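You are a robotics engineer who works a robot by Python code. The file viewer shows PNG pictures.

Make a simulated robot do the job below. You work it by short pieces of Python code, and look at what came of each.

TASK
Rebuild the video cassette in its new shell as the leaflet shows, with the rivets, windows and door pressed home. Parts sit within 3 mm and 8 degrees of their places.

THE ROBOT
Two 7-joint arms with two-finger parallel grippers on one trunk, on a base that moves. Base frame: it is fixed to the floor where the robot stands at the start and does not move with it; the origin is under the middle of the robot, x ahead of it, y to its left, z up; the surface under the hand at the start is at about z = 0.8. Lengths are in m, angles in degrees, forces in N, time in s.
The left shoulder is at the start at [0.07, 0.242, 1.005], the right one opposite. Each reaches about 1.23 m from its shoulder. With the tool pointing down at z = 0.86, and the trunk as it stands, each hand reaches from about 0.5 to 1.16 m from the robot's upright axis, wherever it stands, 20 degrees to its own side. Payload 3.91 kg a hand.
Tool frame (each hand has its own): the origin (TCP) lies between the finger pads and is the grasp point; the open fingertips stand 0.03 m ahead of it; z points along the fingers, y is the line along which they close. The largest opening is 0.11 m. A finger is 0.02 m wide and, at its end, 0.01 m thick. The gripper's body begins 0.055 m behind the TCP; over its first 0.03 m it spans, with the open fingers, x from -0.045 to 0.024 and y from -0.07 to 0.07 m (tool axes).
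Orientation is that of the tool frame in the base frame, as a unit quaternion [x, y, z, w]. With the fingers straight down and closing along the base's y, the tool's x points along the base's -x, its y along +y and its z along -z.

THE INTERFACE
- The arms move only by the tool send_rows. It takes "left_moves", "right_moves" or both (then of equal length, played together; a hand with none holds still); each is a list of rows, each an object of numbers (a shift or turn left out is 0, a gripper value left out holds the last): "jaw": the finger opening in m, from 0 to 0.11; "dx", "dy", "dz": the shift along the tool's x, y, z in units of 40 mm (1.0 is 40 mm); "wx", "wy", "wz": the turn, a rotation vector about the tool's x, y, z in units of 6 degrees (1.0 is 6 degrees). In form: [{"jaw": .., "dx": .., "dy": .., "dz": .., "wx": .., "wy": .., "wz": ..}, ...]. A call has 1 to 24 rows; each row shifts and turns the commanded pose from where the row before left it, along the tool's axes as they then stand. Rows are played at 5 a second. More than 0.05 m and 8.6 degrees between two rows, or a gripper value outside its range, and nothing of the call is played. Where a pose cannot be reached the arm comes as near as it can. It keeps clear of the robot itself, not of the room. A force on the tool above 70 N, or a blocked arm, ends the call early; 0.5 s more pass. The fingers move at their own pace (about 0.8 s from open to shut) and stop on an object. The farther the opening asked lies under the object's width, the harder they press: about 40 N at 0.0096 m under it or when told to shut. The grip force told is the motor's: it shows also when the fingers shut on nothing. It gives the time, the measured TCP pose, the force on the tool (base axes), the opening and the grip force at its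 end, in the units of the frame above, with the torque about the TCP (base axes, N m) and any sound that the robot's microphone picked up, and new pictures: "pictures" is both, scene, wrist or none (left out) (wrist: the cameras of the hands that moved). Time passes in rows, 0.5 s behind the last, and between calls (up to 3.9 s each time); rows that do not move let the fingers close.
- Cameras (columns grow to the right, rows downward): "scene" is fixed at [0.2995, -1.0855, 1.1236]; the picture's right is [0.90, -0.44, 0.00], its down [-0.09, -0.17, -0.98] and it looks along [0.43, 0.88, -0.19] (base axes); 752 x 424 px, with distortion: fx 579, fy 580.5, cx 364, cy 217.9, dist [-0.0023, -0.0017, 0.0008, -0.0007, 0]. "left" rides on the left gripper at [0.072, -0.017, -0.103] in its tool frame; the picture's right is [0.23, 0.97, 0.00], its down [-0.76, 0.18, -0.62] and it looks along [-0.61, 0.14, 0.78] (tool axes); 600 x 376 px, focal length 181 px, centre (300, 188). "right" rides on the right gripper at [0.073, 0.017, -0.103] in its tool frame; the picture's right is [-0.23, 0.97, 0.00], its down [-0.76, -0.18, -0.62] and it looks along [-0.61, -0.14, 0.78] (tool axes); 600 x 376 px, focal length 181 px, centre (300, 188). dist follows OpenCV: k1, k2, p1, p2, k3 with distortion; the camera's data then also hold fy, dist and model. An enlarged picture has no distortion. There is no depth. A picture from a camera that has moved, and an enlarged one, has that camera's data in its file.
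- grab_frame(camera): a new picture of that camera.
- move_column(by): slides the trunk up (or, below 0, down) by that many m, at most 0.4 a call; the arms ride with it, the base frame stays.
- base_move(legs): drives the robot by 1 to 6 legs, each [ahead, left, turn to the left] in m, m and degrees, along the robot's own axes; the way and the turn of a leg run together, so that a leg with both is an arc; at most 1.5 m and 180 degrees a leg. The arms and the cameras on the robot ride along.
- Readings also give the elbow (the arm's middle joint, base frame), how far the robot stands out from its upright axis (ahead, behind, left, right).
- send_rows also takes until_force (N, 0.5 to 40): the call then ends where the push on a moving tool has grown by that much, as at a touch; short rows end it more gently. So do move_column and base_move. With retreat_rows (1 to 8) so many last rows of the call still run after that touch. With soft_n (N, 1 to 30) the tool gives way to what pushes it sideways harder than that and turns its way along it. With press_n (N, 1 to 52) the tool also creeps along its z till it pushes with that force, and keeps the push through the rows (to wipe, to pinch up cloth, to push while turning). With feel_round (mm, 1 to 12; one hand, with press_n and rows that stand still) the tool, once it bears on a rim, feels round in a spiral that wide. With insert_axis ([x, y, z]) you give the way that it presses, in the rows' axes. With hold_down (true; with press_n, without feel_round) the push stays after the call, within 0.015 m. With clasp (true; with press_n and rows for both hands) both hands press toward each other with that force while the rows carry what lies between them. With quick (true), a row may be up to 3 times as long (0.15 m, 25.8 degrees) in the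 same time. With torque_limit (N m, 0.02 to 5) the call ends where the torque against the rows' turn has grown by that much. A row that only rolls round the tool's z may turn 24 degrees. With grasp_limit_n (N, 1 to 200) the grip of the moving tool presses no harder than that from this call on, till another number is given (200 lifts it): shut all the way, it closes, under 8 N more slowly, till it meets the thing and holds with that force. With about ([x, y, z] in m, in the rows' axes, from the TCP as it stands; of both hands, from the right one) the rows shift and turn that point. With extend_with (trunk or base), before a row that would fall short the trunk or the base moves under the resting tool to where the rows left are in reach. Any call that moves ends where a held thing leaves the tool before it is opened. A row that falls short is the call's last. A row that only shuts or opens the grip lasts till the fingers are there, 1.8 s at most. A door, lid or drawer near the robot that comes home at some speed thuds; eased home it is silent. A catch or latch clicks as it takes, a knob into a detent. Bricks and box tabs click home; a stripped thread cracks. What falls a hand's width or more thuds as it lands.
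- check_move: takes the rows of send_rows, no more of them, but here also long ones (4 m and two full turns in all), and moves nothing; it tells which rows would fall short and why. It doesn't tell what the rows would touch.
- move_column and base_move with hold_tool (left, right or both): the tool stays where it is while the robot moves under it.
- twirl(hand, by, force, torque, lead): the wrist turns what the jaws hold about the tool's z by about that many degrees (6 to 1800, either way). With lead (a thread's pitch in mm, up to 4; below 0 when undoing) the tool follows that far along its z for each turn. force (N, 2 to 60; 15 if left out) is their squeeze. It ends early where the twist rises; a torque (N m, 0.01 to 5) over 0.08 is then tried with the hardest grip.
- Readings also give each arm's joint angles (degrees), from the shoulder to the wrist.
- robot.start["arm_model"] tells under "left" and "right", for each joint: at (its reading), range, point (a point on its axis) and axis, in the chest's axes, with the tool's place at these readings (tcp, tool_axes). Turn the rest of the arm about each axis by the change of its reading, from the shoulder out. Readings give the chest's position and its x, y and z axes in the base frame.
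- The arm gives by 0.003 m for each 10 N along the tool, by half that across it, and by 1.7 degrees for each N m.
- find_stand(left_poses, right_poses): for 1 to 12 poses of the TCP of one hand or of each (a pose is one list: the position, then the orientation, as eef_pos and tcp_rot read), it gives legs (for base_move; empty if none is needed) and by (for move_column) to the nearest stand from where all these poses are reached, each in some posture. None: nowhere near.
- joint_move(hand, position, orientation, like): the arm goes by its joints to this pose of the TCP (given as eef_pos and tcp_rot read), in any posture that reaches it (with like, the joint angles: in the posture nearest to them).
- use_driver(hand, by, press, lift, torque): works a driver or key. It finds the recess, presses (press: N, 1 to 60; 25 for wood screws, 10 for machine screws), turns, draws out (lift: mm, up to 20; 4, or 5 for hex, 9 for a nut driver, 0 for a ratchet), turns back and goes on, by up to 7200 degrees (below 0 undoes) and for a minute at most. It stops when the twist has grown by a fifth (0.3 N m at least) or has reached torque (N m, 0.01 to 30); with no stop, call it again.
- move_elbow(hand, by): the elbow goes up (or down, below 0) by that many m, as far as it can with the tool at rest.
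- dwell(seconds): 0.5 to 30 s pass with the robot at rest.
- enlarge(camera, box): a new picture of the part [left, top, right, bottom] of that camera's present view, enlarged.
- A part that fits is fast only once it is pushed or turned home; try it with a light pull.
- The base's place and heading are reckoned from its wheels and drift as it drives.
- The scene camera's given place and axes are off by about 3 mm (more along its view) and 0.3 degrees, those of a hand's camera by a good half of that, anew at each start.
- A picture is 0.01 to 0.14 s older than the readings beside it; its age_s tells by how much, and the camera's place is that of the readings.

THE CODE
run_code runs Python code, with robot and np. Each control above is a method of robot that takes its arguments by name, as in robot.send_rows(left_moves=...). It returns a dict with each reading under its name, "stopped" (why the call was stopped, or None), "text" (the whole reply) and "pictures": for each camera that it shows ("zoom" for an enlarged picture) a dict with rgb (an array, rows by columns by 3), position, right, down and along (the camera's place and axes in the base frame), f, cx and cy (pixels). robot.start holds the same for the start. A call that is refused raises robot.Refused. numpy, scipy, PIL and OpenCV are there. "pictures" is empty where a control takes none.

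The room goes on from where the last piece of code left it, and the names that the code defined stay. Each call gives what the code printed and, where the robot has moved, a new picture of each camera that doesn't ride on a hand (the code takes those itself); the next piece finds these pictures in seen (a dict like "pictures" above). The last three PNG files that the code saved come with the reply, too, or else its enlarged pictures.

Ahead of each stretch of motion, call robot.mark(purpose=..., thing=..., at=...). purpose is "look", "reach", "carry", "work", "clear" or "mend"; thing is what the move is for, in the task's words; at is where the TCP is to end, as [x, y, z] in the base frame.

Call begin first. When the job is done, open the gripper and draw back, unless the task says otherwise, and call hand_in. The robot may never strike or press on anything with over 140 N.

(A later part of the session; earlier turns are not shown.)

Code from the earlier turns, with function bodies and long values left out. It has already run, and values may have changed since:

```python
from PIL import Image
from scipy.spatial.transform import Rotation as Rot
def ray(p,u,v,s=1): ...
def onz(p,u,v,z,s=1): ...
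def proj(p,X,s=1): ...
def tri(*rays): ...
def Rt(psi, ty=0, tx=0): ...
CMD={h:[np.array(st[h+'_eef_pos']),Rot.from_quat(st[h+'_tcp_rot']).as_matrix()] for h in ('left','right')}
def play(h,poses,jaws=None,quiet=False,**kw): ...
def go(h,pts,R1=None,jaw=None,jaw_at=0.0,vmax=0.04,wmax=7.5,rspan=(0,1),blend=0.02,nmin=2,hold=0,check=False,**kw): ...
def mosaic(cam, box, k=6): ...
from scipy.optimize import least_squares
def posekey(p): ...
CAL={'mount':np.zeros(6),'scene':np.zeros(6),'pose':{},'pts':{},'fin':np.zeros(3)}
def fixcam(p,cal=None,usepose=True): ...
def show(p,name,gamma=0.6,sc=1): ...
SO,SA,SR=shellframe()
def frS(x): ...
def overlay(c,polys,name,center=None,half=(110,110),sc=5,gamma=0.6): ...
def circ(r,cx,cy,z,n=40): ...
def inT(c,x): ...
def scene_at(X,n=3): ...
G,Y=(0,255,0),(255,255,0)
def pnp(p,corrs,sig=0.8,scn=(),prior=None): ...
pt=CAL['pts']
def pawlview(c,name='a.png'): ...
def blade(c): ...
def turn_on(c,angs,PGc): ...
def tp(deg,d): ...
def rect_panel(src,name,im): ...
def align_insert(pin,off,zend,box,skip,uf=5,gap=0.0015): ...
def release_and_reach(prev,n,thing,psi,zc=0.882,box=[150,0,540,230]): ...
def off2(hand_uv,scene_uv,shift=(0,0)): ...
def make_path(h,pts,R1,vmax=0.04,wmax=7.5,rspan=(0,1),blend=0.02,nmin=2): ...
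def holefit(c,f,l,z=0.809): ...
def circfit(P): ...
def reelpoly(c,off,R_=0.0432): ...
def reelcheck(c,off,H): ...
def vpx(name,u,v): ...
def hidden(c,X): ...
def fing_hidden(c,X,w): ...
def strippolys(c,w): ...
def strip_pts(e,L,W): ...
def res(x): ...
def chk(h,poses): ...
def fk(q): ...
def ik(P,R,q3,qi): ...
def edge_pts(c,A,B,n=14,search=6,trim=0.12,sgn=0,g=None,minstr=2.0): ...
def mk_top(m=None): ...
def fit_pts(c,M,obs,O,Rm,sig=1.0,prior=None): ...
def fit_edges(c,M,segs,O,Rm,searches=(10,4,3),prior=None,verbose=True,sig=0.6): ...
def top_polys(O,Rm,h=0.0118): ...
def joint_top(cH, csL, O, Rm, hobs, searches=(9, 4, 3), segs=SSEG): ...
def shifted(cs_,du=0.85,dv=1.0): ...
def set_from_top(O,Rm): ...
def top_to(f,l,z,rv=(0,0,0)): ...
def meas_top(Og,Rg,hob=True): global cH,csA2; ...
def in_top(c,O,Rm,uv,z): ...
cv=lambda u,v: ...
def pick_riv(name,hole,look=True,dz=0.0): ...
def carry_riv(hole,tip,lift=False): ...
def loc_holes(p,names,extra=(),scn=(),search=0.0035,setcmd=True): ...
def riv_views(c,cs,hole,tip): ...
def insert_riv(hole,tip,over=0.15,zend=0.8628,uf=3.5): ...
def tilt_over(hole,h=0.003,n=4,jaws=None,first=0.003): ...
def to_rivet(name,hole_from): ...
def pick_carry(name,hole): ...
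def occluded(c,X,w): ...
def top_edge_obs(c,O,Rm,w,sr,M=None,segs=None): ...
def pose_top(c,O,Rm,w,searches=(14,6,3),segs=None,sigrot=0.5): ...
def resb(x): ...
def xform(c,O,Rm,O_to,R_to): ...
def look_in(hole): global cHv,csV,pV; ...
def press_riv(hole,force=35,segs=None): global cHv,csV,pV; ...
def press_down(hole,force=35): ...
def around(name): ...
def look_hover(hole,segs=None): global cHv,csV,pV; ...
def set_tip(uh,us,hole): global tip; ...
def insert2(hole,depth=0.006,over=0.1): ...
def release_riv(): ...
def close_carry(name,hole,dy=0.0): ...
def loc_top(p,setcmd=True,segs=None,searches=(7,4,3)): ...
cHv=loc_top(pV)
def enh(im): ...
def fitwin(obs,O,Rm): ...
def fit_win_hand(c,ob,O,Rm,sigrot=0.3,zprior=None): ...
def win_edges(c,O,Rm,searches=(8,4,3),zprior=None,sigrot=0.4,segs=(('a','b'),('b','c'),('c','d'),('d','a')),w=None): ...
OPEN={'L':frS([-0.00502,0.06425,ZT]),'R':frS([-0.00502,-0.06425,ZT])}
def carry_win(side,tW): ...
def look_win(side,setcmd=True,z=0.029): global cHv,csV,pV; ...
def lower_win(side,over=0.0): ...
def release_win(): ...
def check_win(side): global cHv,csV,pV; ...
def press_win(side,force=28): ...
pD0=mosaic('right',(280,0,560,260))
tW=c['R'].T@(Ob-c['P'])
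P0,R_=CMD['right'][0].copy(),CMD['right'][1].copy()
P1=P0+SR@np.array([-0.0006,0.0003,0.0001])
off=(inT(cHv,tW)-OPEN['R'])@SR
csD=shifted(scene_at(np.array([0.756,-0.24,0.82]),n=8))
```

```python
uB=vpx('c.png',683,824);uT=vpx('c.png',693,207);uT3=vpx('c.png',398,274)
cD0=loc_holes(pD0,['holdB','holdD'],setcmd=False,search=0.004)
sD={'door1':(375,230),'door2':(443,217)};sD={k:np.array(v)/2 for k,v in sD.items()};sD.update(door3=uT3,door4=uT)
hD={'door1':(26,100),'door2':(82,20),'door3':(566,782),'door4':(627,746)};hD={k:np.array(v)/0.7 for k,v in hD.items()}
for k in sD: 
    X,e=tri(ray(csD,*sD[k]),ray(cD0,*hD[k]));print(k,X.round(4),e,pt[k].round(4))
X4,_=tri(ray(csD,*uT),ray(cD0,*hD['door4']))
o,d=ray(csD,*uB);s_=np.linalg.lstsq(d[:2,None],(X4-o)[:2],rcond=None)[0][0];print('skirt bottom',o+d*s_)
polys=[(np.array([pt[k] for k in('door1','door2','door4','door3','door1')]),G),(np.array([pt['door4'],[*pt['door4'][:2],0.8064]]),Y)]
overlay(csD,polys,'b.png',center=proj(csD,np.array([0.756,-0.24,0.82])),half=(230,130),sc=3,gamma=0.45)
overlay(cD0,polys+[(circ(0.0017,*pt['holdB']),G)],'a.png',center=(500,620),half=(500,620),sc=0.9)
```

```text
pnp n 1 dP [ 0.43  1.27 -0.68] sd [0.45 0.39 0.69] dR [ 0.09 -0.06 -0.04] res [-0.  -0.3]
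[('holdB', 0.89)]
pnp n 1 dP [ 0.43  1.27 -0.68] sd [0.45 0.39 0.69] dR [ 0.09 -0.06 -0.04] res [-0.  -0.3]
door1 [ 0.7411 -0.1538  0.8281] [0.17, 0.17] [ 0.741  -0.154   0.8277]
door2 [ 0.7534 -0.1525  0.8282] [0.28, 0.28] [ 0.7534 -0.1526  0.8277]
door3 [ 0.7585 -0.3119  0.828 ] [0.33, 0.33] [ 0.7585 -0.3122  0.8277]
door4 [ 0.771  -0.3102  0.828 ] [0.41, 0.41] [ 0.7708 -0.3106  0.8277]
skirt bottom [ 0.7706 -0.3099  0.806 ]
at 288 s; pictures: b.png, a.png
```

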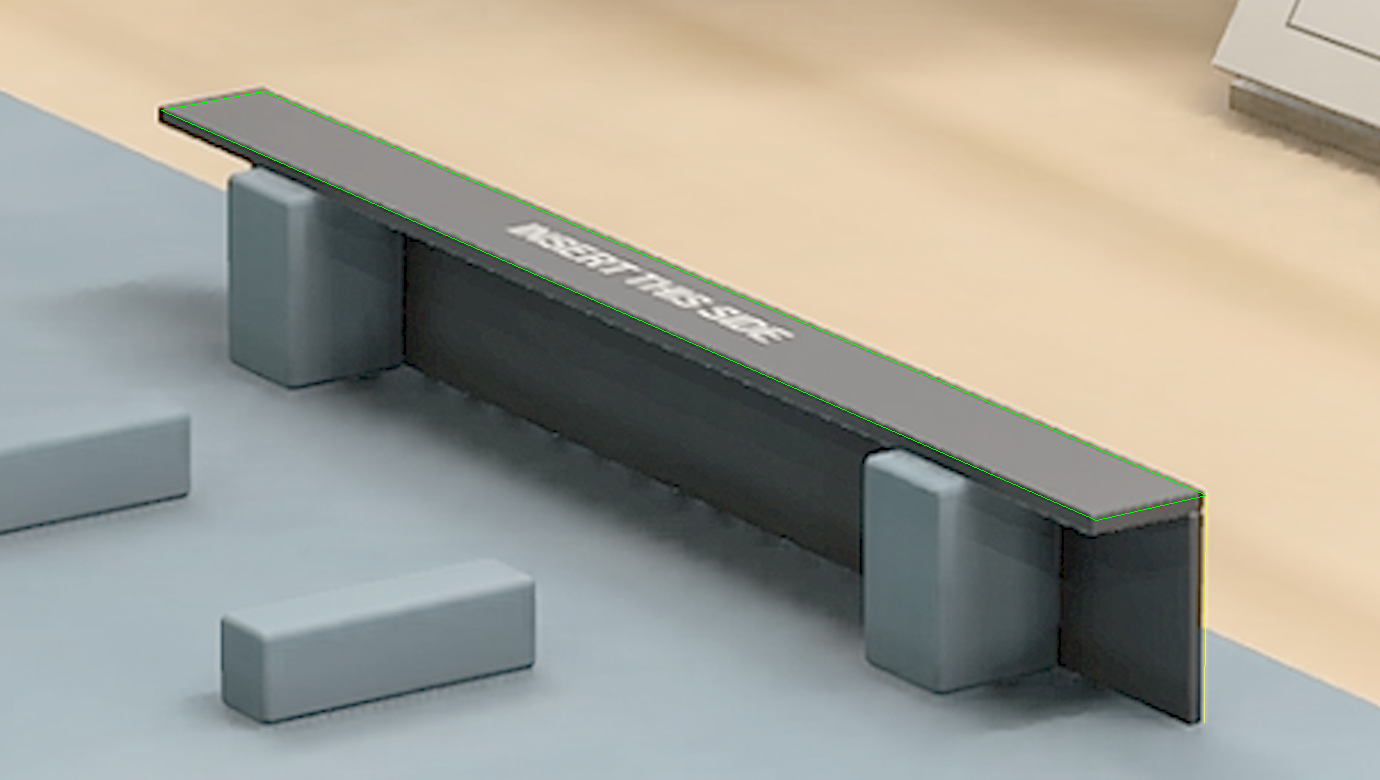

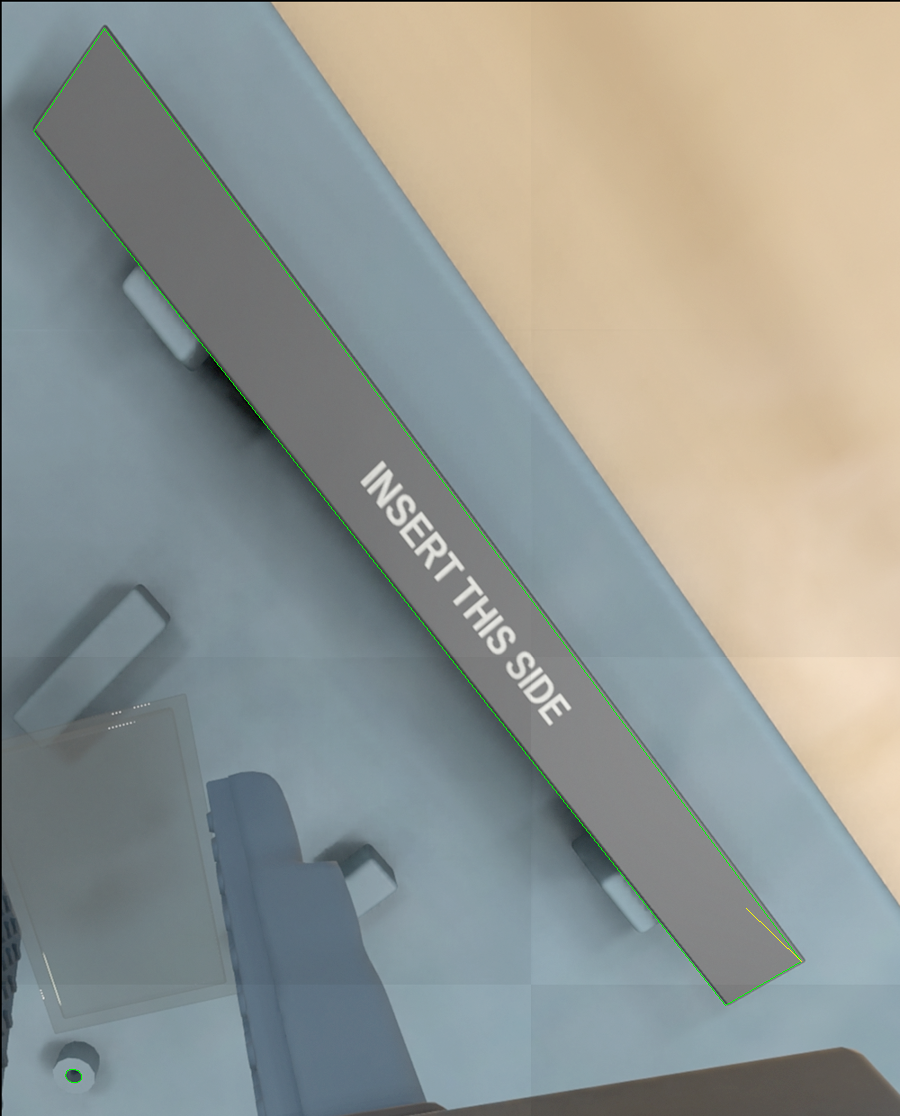

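```python
DO=np.array([0.756,-0.2321,0.828]);DA=6.28;DR=Rot.from_euler('z',DA,degrees=True).as_matrix()
DW,DL,DH=0.00625,0.0795,0.022
DM={'bp':(-DW,DL,0),'fp':(DW,DL,0),'bm':(-DW,-DL,0),'fm':(DW,-DL,0),'fp_':(DW,DL,-DH),'fm_':(DW,-DL,-DH)};DM={k:np.array(v) for k,v in DM.items()}
print(onz(fixcam(dict(robot.start['pictures']['scene'],cam='scene')),415,268,0.80),onz(fixcam(dict(robot.start['pictures']['scene'],cam='scene')),594,334,0.80))
RD=Rt(DA-90);Pg=DO+[0,0,0.0283]
P0=CMD['right'][0].copy()
robot.mark(purpose='reach',thing='door',at=Pg.round(4).tolist())
d=Pg-P0;d[2]=0;u=d/np.linalg.norm(d)
r=go('right',[P0+u*0.006+[0,0,0.017],Pg-u*0.015+[0,0,0.026],Pg+[0,0,0.007]],RD,jaw=0.022,jaw_at=0.1,vmax=0.03,wmax=8,blend=0.015,hold=1,rspan=(0.05,0.85))
p=mosaic('right',(170,0,430,230));pD1=p;c=fixcam(p)
def door_polys(O,Rm): return [(O+np.array([DM[k] for k in ks])@Rm.T,G) for ks in(('bp','fp','fm','bm','bp'),('fp','fp_','fm_','fm'))]
overlay(c,door_polys(DO,DR),'a.png',center=(780,690),half=(450,690),sc=0.9,gamma=0.55)
cs=shifted(scene_at(DO+[0,0,0.005],n=4));w=r['right_grip_width']
polys=[(inT(c,[[sx*0.0096,sy*(w/2+0.0005),0.030]]),Y) for sx in(-1,1) for sy in(-1,1)]+door_polys(DO,DR)
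overlay(cs,polys,'b.png',center=proj(cs,DO),half=(200,110),sc=3.6,gamma=0.5)
```

```text
[ 0.8855 -0.129   0.8   ] [ 0.9355 -0.5335  0.8   ]
t 292.3 stopped None pos [ 0.7545 -0.2319  0.8621] err mm [-1.5  0.2 -1.2] rot err [-0.17  0.15  0.04] F [0.4, 0.4, 0.2] w 0.0222 gf 0.1
   joints [92.4, 49.8, -87.5, 107.5, -87.8, 93.5, -38.6] elbow [0.4479, -0.6291, 1.0273] chest [0.0113, -0.0015, 1.0095]
   >> right joints allow a turn about the tool's z of [210.0, -130.0]
   >> right joints allow a turn about the tool's z of [210.0, -130.0]
at 292 s; pictures: scene, a.png, b.png
```

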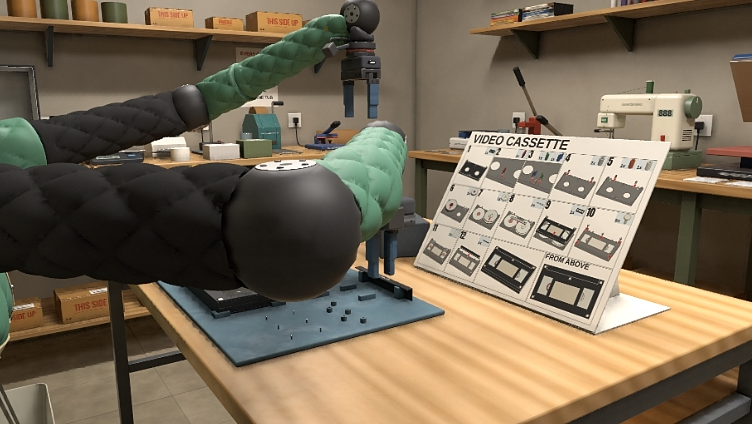

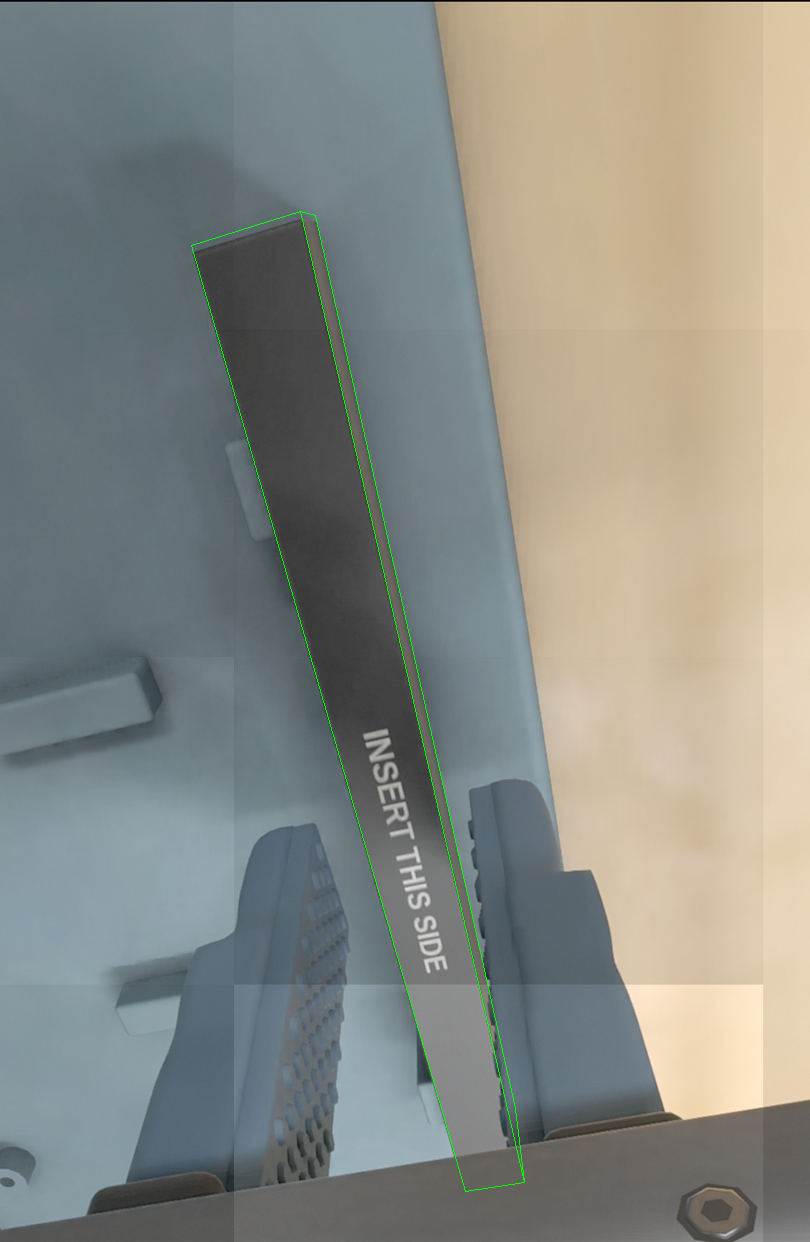

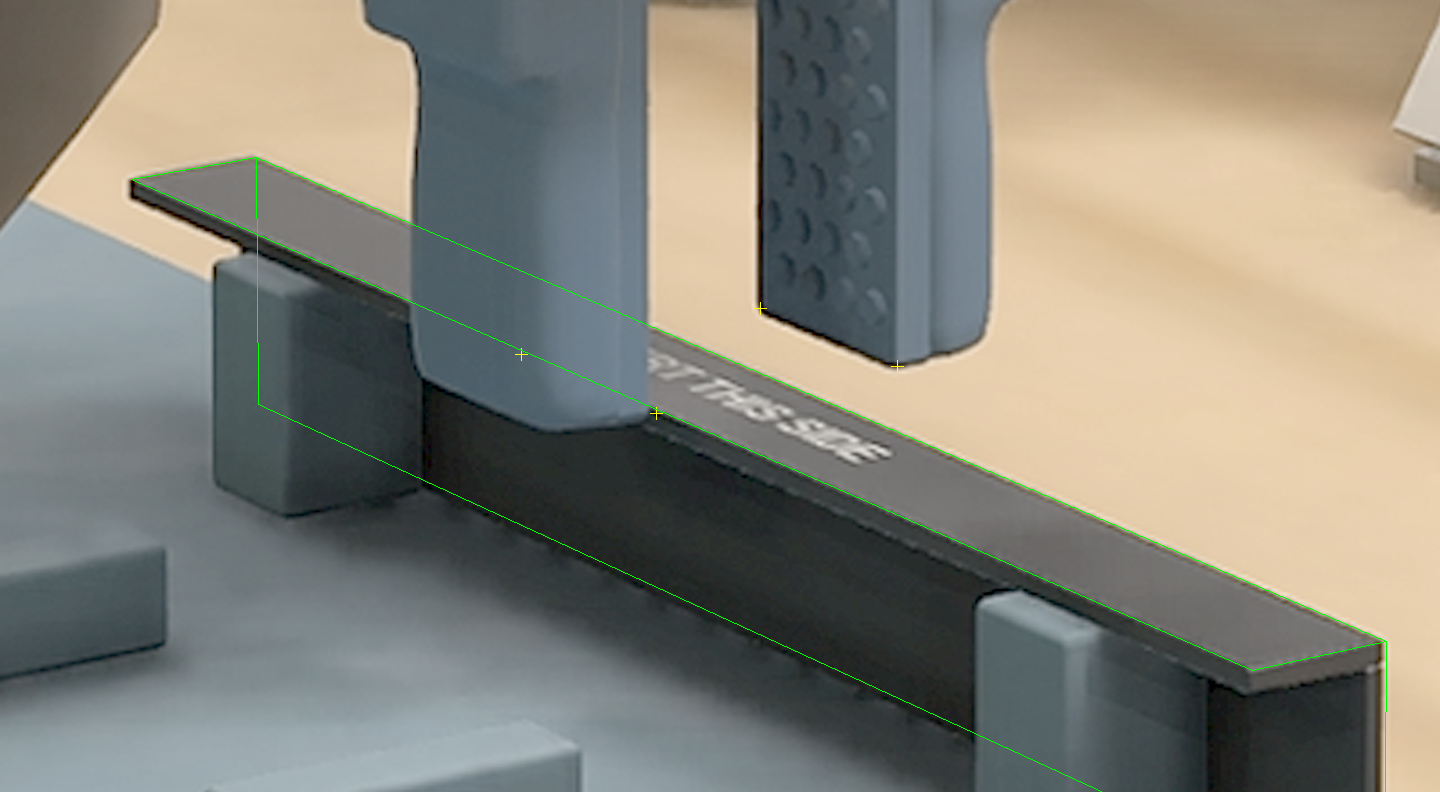

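```python
DSEG=[('bp','bm'),('bp','fp'),('fp','fm'),('fp_','fm_')]
def door_obs(c,O,Rm,sr,w,segs=DSEG,minstr=1.0):
    ob=[]
    for a,b in segs:
        A=O+Rm@DM[a];B=O+Rm@DM[b];n=40 if np.linalg.norm(A-B)>0.05 else 8
        for t,uv,nn in edge_pts(c,A,B,n=n,search=sr if n==8 else min(sr,4),trim=0.02 if n>8 else 0.12,minstr=minstr):
            if not occluded(c,A+(B-A)*t,w+0.002): ob.append((DM[a]+(DM[b]-DM[a])*t,uv,nn,a+b))
    return ob
def door_fit(c,O,Rm,w,searches=(12,4,3),scn=(),zprior=None,sigrot=(0.4,0.4,0.4),segs=DSEG):
    R0_=Rm.copy();O0=O.copy()
    for sr in searches:
        ob=door_obs(c,O,Rm,sr,w,segs)
        Xs=np.array([o[0] for o in ob]);U=np.array([o[1] for o in ob]);N=np.array([o[2] for o in ob])
        def res(e):
            R2=Rot.from_rotvec(e[3:]).as_matrix()@Rm;O2=O+e[:3]
            r=[((proj(c,O2+Xs@R2.T)-U)*N).sum(1)/1.0,Rot.from_matrix(R0_.T@R2).as_rotvec()/np.radians(sigrot)]
            for cs_,x_,uv in scn: r.append((proj(cs_,DO+DR@(R2.T@(inT(c,x_)-O2)))-uv)/0.6)
            if zprior: r.append([(O2[2]-O0[2])/zprior])
            return np.concatenate(r)
        s=least_squares(res,np.zeros(6),x_scale=0.001,loss='cauchy',f_scale=1.5)
        O=O+s.x[:3];Rm=Rot.from_rotvec(s.x[3:]).as_matrix()@Rm
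    rr=res(s.x)
    print({k:(sum(o[3]==k for o in ob),round(float(np.median([abs(r_) for r_,o in zip(rr,ob) if o[3]==k])),1)) for k in dict.fromkeys(o[3] for o in ob)},rr[len(ob):].round(1))
    print('door in tool',(c['R'].T@(O-c['P'])*1000).round(2),'rot(door axes)',Rot.from_matrix((c['R']@RD.T@DR).T@Rm).as_rotvec(degrees=True).round(2))
    return O,Rm
scn=[(cs,np.array([-0.0096,-(w/2+0.0005),0.030]),vpx('b.png',650,417)),(cs,np.array([-0.0096,(w/2+0.0005),0.030]),vpx('b.png',897,366)),(cs,np.array([0.0096,(w/2+0.0005),0.030]),vpx('b.png',759,311))]
Od,Rd=door_fit(c,DO,DR,w,scn=scn)
c=xform(c,Od,Rd,DO,DR);CMD['right']=[c['P'].copy(),c['R'].copy()]
td=c['R'].T@(DO-c['P'])
if abs(td[1])<0.003 and 0.031<td[2]<0.038:
    r=play('right',[(Pg+[0,0,0.003],RD),(Pg+[0,0,0.001],RD),(Pg,RD),(Pg,RD)],[0.022,0.017,0.017,0.017],until_force=3)
    p=mosaic('right',(170,0,430,230));pD2=p;c=fixcam(p)
    cs=shifted(scene_at(DO+[0,0,0.005],n=4));w=r['right_grip_width']
    Od,Rd=door_fit(c,inT(c,[0,0,0.0283]),c['R']@RD.T@DR,w,zprior=0.0005)
    c=xform(c,Od,Rd,DO,DR)
    overlay(c,door_polys(DO,DR),'a.png',center=(780,690),half=(450,690),sc=0.9,gamma=0.55)
    polys=[(inT(c,[[sx*0.0096,sy*(w/2+0.0005),0.030]]),Y) for sx in(-1,1) for sy in(-1,1)]+door_polys(DO,DR)
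    overlay(cs,polys,'b.png',center=proj(cs,DO),half=(100,60),sc=6,gamma=0.5)
```

```text
{'bpbm': (37, 0.8), 'bpfp': (8, 0.2), 'fpfm': (25, 0.5), 'fp_fm_': (25, 0.1)} [ 2.8 -0.1 -0.4  1.  -0.9 -2.   0.9 -1.5  1.9]
door in tool [-1.76  0.25 32.25] rot(door axes) [ 1.02 -0.19 -0.26]
t 293.4 stopped None pos [ 0.7551 -0.2352  0.8585] err mm [-0.9 -3.1  2.2] rot err [ 1.2   0.31 -0.37] F [0.2, 0.7, -0.1] w 0.0168 gf 0.0
   joints [91.8, 50.5, -87.1, 107.5, -87.4, 92.6, -38.7] elbow [0.4442, -0.6379, 1.0217] chest [0.0113, -0.0015, 1.0095]
   >> right joints allow a turn about the tool's z of [210.0, -130.0]
   >> right joints allow a turn about the tool's z of [210.0, -130.0]
{'bpbm': (12, 0.9), 'bpfp': (8, 1.1), 'fpfm': (10, 1.2), 'fp_fm_': (17, 1.1)} [-10.1   0.9   2.1  27. ]
door in tool [ 0.72  1.78 18.03] rot(door axes) [-2.01  0.16  0.41]
at 293 s; pictures: scene, a.png, b.png
```

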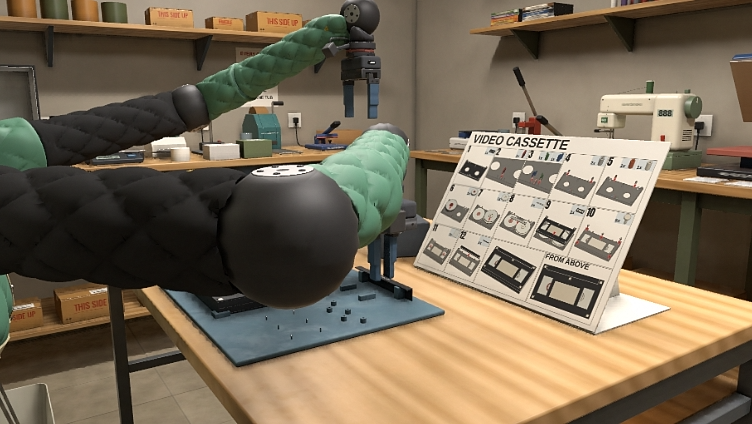

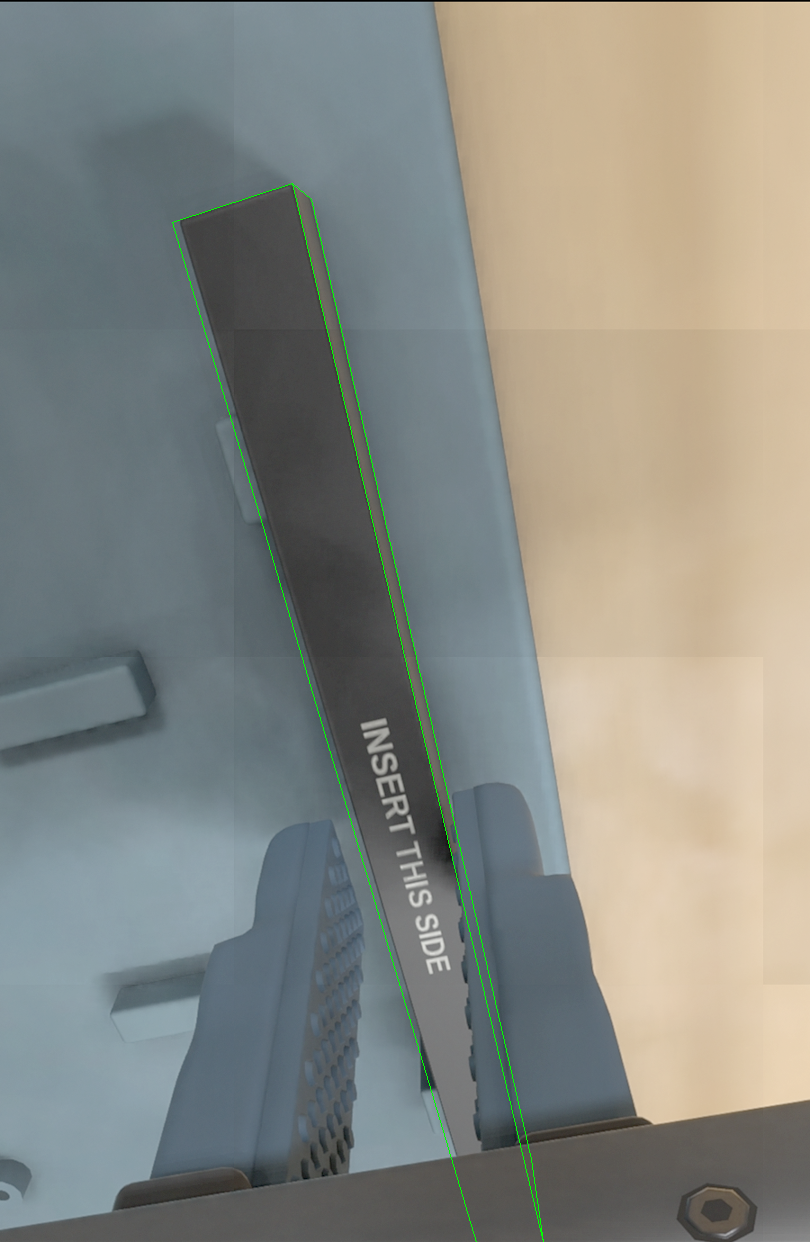

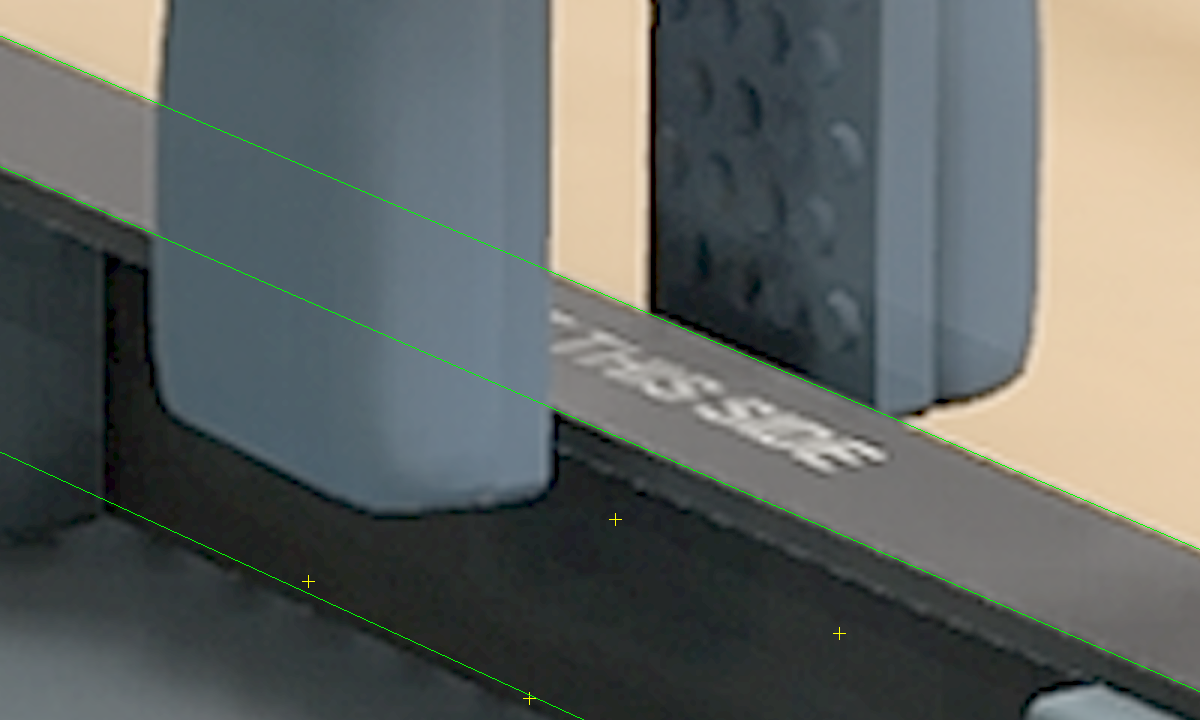

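```python
ubp,ufp=vpx('a.png',180,221),vpx('a.png',293,184)
uE=[vpx('a.png',456,1152),vpx('a.png',263,510)]
CAL['pose'].pop(posekey(pD2),None)
scn=[(cs,np.array([-0.0096,-(w/2+0.0005),0.030]),vpx('b.png',553,492)),(cs,np.array([-0.0096,(w/2+0.0005),0.030]),vpx('b.png',878,418))]
c=pnp(pD2,[(DO+DR@DM['bp'],ubp),(DO+DR@DM['fp'],ufp)],scn=scn)
def door_fit(c,O,Rm,w,searches=(3,3),scn=(),zprior=None,sigrot=(0.25,0.25,0.4),segs=DSEG):
    R0_=Rm.copy();O0=O.copy()
    for sr in searches:
        ob=door_obs(c,O,Rm,sr,w,segs)
        Xs=np.array([o[0] for o in ob]);U=np.array([o[1] for o in ob]);N=np.array([o[2] for o in ob])
        def res(e):
            R2=Rot.from_rotvec(e[3:]).as_matrix()@Rm;O2=O+e[:3]
            q=((proj(c,O2+Xs@R2.T)-U)*N).sum(1);q=np.sign(q)*np.sqrt(np.log1p(q**2))/2
            r=[q,Rot.from_matrix(R0_.T@R2).as_rotvec()/np.radians(sigrot)]
            for cs_,x_,uv in scn: r.append((proj(cs_,DO+DR@(R2.T@(inT(c,x_)-O2)))-uv)/0.8)
            if zprior: r.append([(O2[2]-O0[2])/zprior])
            return np.concatenate(r)
        s=least_squares(res,np.zeros(6),x_scale=0.001)
        O=O+s.x[:3];Rm=Rot.from_rotvec(s.x[3:]).as_matrix()@Rm
    rr=res(s.x)
    print({k:(sum(o[3]==k for o in ob),round(2*float(np.median([r_ for r_,o in zip(rr,ob) if o[3]==k])),1)) for k in dict.fromkeys(o[3] for o in ob)},rr[len(ob):].round(1))
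    print('door in tool',(c['R'].T@(O-c['P'])*1000).round(2),'rot(door axes)',Rot.from_matrix((c['R']@RD.T@DR).T@Rm).as_rotvec(degrees=True).round(2))
    return O,Rm
print('door in tool',(c['R'].T@(DO-c['P'])*1000).round(2))
Od,Rd=door_fit(c,DO,DR,w,scn=scn)
c=xform(c,Od,Rd,DO,DR)
overlay(c,door_polys(DO,DR),'a.png',center=(780,690),half=(450,690),sc=0.9,gamma=0.55)
polys=[(inT(c,[[sx*0.0096,sy*(w/2+0.0005),0.030]]),Y) for sx in(-1,1) for sy in(-1,1)]+door_polys(DO,DR)
overlay(cs,polys,'b.png',center=proj(cs,DO),half=(100,60),sc=6,gamma=0.5)
```

```text
pnp n 2 dP [ 1.85  0.28 -0.31] sd [0.17 0.11 0.19] dR [ 0.02 -0.12  0.12] res [ 0.1 -0.7 -0.4  0.5  0.4 -1.6 -2.9  1.3]
door in tool [ 1.06  0.83 28.42]
{'bpbm': (36, -0.6), 'bpfp': (8, -0.3), 'fpfm': (18, 0.6), 'fp_fm_': (19, 0.3)} [ 0.2 -0.2  0.1  0.1 -1.4 -2.9  1.4]
door in tool [ 1.16  0.94 28.42] rot(door axes) [-1.18 -0.12  0.33]
at 293 s; pictures: a.png, b.png
```

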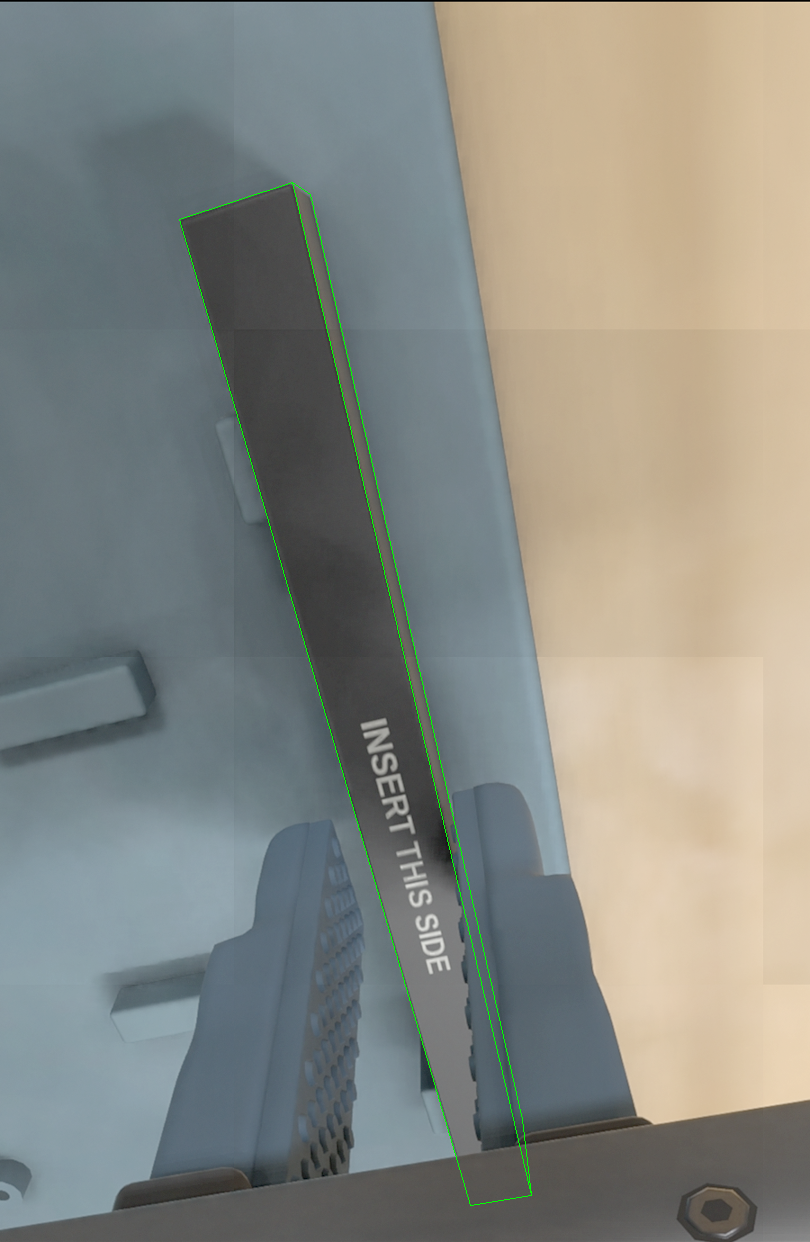

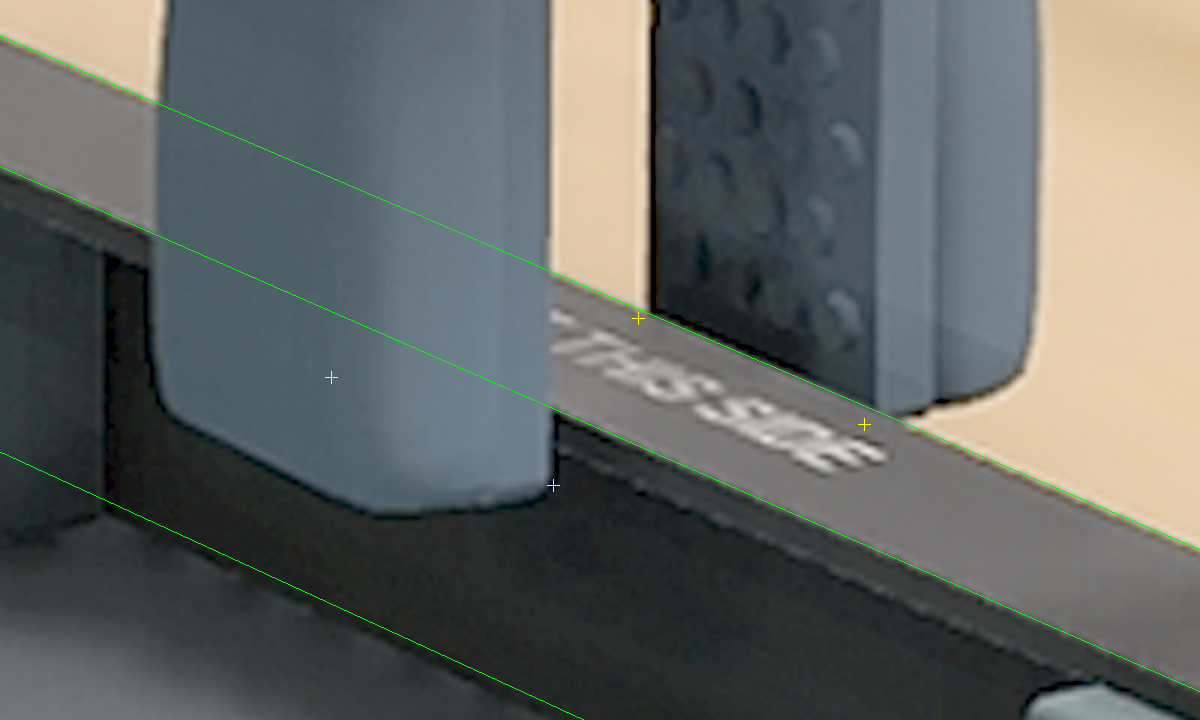

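```python
CMD['right']=[c['P'].copy(),c['R'].copy()]
Pg=DO+[0,0,0.0282]
r=play('right',[(Pg,RD)]*5,[None,None,0.0,0.0,0.0],grasp_limit_n=15)
if 0.010<r['right_grip_width']<0.0135:
    robot.mark(purpose='carry',thing='door',at=frS([0.0452,0,0.8622]).round(4).tolist())
    r=play('right',[(Pg+[0.0001*d_*100,0,d_],RD) for d_ in(0.002,0.007,0.016,0.028,0.04)])
p=mosaic('right',(170,0,430,230));pD3=p;c=fixcam(p);w=r['right_grip_width']
cs=shifted(scene_at(inT(c,[0,0,0.036]),n=6))
Od,Rd=inT(c,[0,0,0.0282]),c['R']@RD.T@DR
overlay(c,door_polys(Od,Rd),'a.png',center=(780,690),half=(450,690),sc=0.9,gamma=0.55)
polys=[(inT(c,[[sx*0.0096,sy*(w/2+0.0005),0.030]]),Y) for sx in(-1,1) for sy in(-1,1)]+door_polys(Od,Rd)
overlay(cs,polys,'b.png',center=proj(cs,Od-[0,0,0.01]),half=(200,130),sc=3.6,gamma=0.5)
```

```text
t 295.1 stopped None pos [ 0.7552 -0.2326  0.8581] err mm [-0.8 -0.5  1.9] rot err [ 0.01 -0.16  0.21] F [-0.2, 0.1, 2.1] w 0.0119 gf 12.3
   joints [92.0, 50.0, -87.4, 107.6, -88.2, 93.2, -38.7] elbow [0.4451, -0.6317, 1.0254] chest [0.0111, -0.0014, 1.0096]
   >> right joints allow a turn about the tool's z of [210.0, -130.0]
   >> right_mean force [0.11, 0.43, 1.22]
   >> right joints allow a turn about the tool's z of [210.0, -130.0]
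t 296.6 stopped None pos [ 0.7549 -0.2326  0.8967] err mm [-1.5 -0.5  0.5] rot err [-0.08 -0.09  0.21] F [-0.2, -0.3, -0.2] w 0.0119 gf 12.1
   joints [94.1, 49.7, -85.7, 107.1, -86.0, 95.9, -38.8] elbow [0.4469, -0.6295, 1.0378] chest [0.0112, -0.0015, 1.0095]
   >> right joints allow a turn about the tool's z of [210.0, -130.0]
   >> right joints allow a turn about the tool's z of [210.0, -130.0]
at 297 s; pictures: scene, a.png, b.png
```

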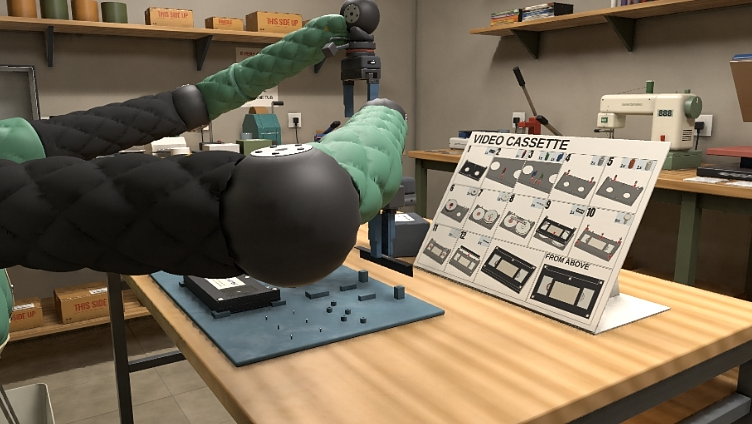

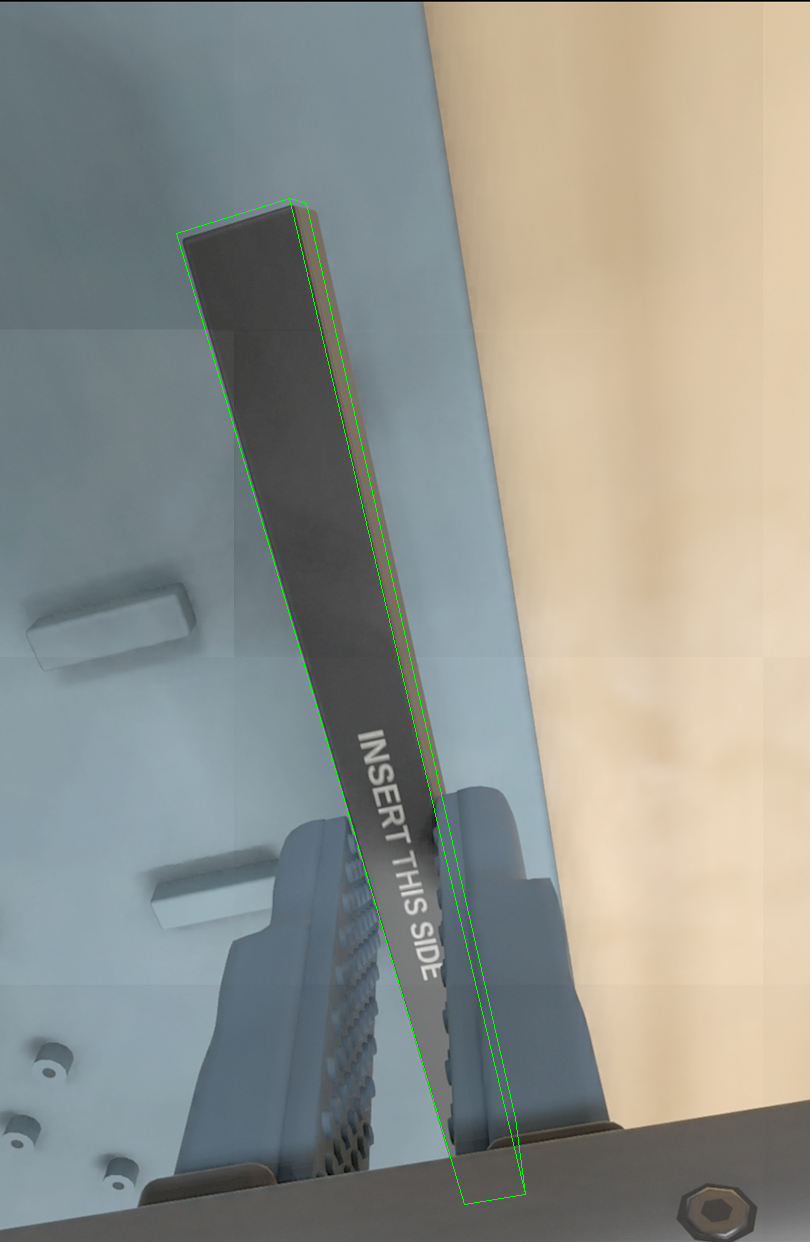

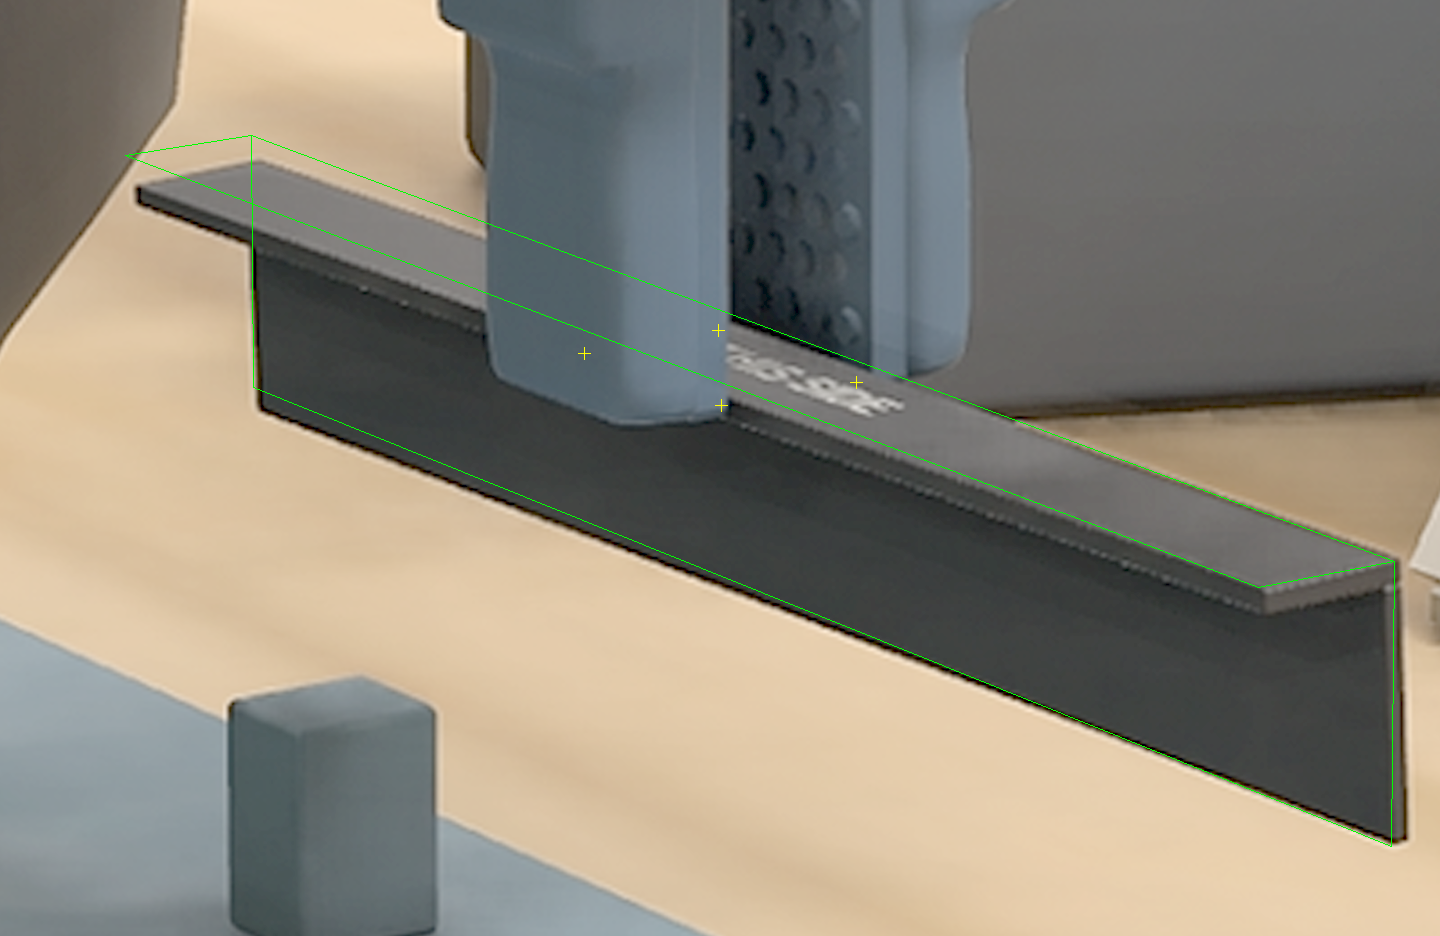

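```python
DM['ip_']=np.array([DW-0.0013,DL,-DH]);DM['im_']=np.array([DW-0.0013,-DL,-DH])
obH={k:vpx('a.png',*v) for k,v in{'bp':(182,241),'fp':(295,205),'fp_':(317,211)}.items()}
obS={k:vpx('b.png',*v) for k,v in{'bp':(136,186),'fp':(258,160),'bm':(1266,592),'fm':(1399,560),'fm_':(1408,838),'ip_':(261,408)}.items()}
uF=vpx('b.png',731,412)
R0d=RD.T@DR
def door_inhand(c,cs,x0,obH,obS,uF,edges=None):
    def res(x):
        Rt_=R0d@Rot.from_rotvec(x[3:6]).as_matrix();r=[]
        dR=Rot.from_rotvec(x[9:12]).as_matrix()
        W=lambda q:c['P']+x[6:9]+dR@c['R']@q
        for k,uv in obH.items(): r.append((proj(c,inT(c,x[:3]+Rt_@DM[k]))-uv)/1.0)
        for k,uv in obS.items(): r.append((proj(cs,W(x[:3]+Rt_@DM[k]))-uv)/0.6)
        if uF is not None: r.append((proj(cs,W(np.array([-0.0096,-(w/2+0.0005),0.030])))-uF)/1.2)
        if edges:
            Xs=np.array([o[0] for o in edges]);q=((proj(c,inT(c,x[:3]+Xs@Rt_.T))-np.array([o[1] for o in edges]))*np.array([o[2] for o in edges])).sum(1)
            r.append(np.sign(q)*np.sqrt(np.log1p(q**2))/2)
        r+=[x[6:9]/0.0015,x[9:12]/np.radians(0.2),[x[1]/0.0003]]
        return np.concatenate(r)
    s=least_squares(res,x0,x_scale=0.001)
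    print('t',(s.x[:3]*1000).round(2),'rot',np.degrees(s.x[3:6]).round(2),'hand',(s.x[6:9]*1000).round(2),np.degrees(s.x[9:]).round(2))
    print(res(s.x)[:2*len(obH)+2*len(obS)+2].round(1),'sd',(np.sqrt(np.diag(np.linalg.inv(s.jac.T@s.jac)))[:6]*[1e3,1e3,1e3,57,57,57]).round(2))
    return s.x
x=door_inhand(c,cs,np.r_[0,0,0.0282,np.zeros(9)],obH,obS,uF)
tD=x[:3];RDt=R0d@Rot.from_rotvec(x[3:6]).as_matrix()
ed=door_obs(c,inT(c,tD),c['R']@RDt,3,w)
x=door_inhand(c,cs,x,obH,obS,uF,ed)
tD=x[:3].copy();RDt=R0d@Rot.from_rotvec(x[3:6]).as_matrix()
overlay(c,door_polys(inT(c,tD),c['R']@RDt),'a.png',center=(680,430),half=(200,260),sc=2,gamma=0.55)
ED3=ed;cD3=c
```

```text
t [-0.61 -0.11 28.65] rot [-0.81 -2.34 -0.15] hand [ 0.79  0.84 -0.81] [ 0.02 -0.09  0.04]
[ 0.6 -1.  -1.2  1.   0.4 -0.3 -0.6 -0.8  1.  -0.9 -0.7 -0.6  0.4 -0.9  0.7  1.6 -0.2  1.4 -1.3  0.1] sd [0.05 0.18 0.34 0.16 0.27 0.13]
t [-0.59 -0.07 28.52] rot [-0.81 -2.18 -0.13] hand [ 0.76  0.84 -0.94] [ 0.02 -0.12  0.03]
[ 0.5 -1.3 -1.2  0.6 -0.  -0.4 -0.5 -0.9  1.1 -0.8 -0.6 -0.8  0.5 -0.9  0.5  1.7 -0.4  1.5 -1.3  0.4] sd [0.05 0.07 0.31 0.16 0.17 0.06]
at 297 s; pictures: a.png
```

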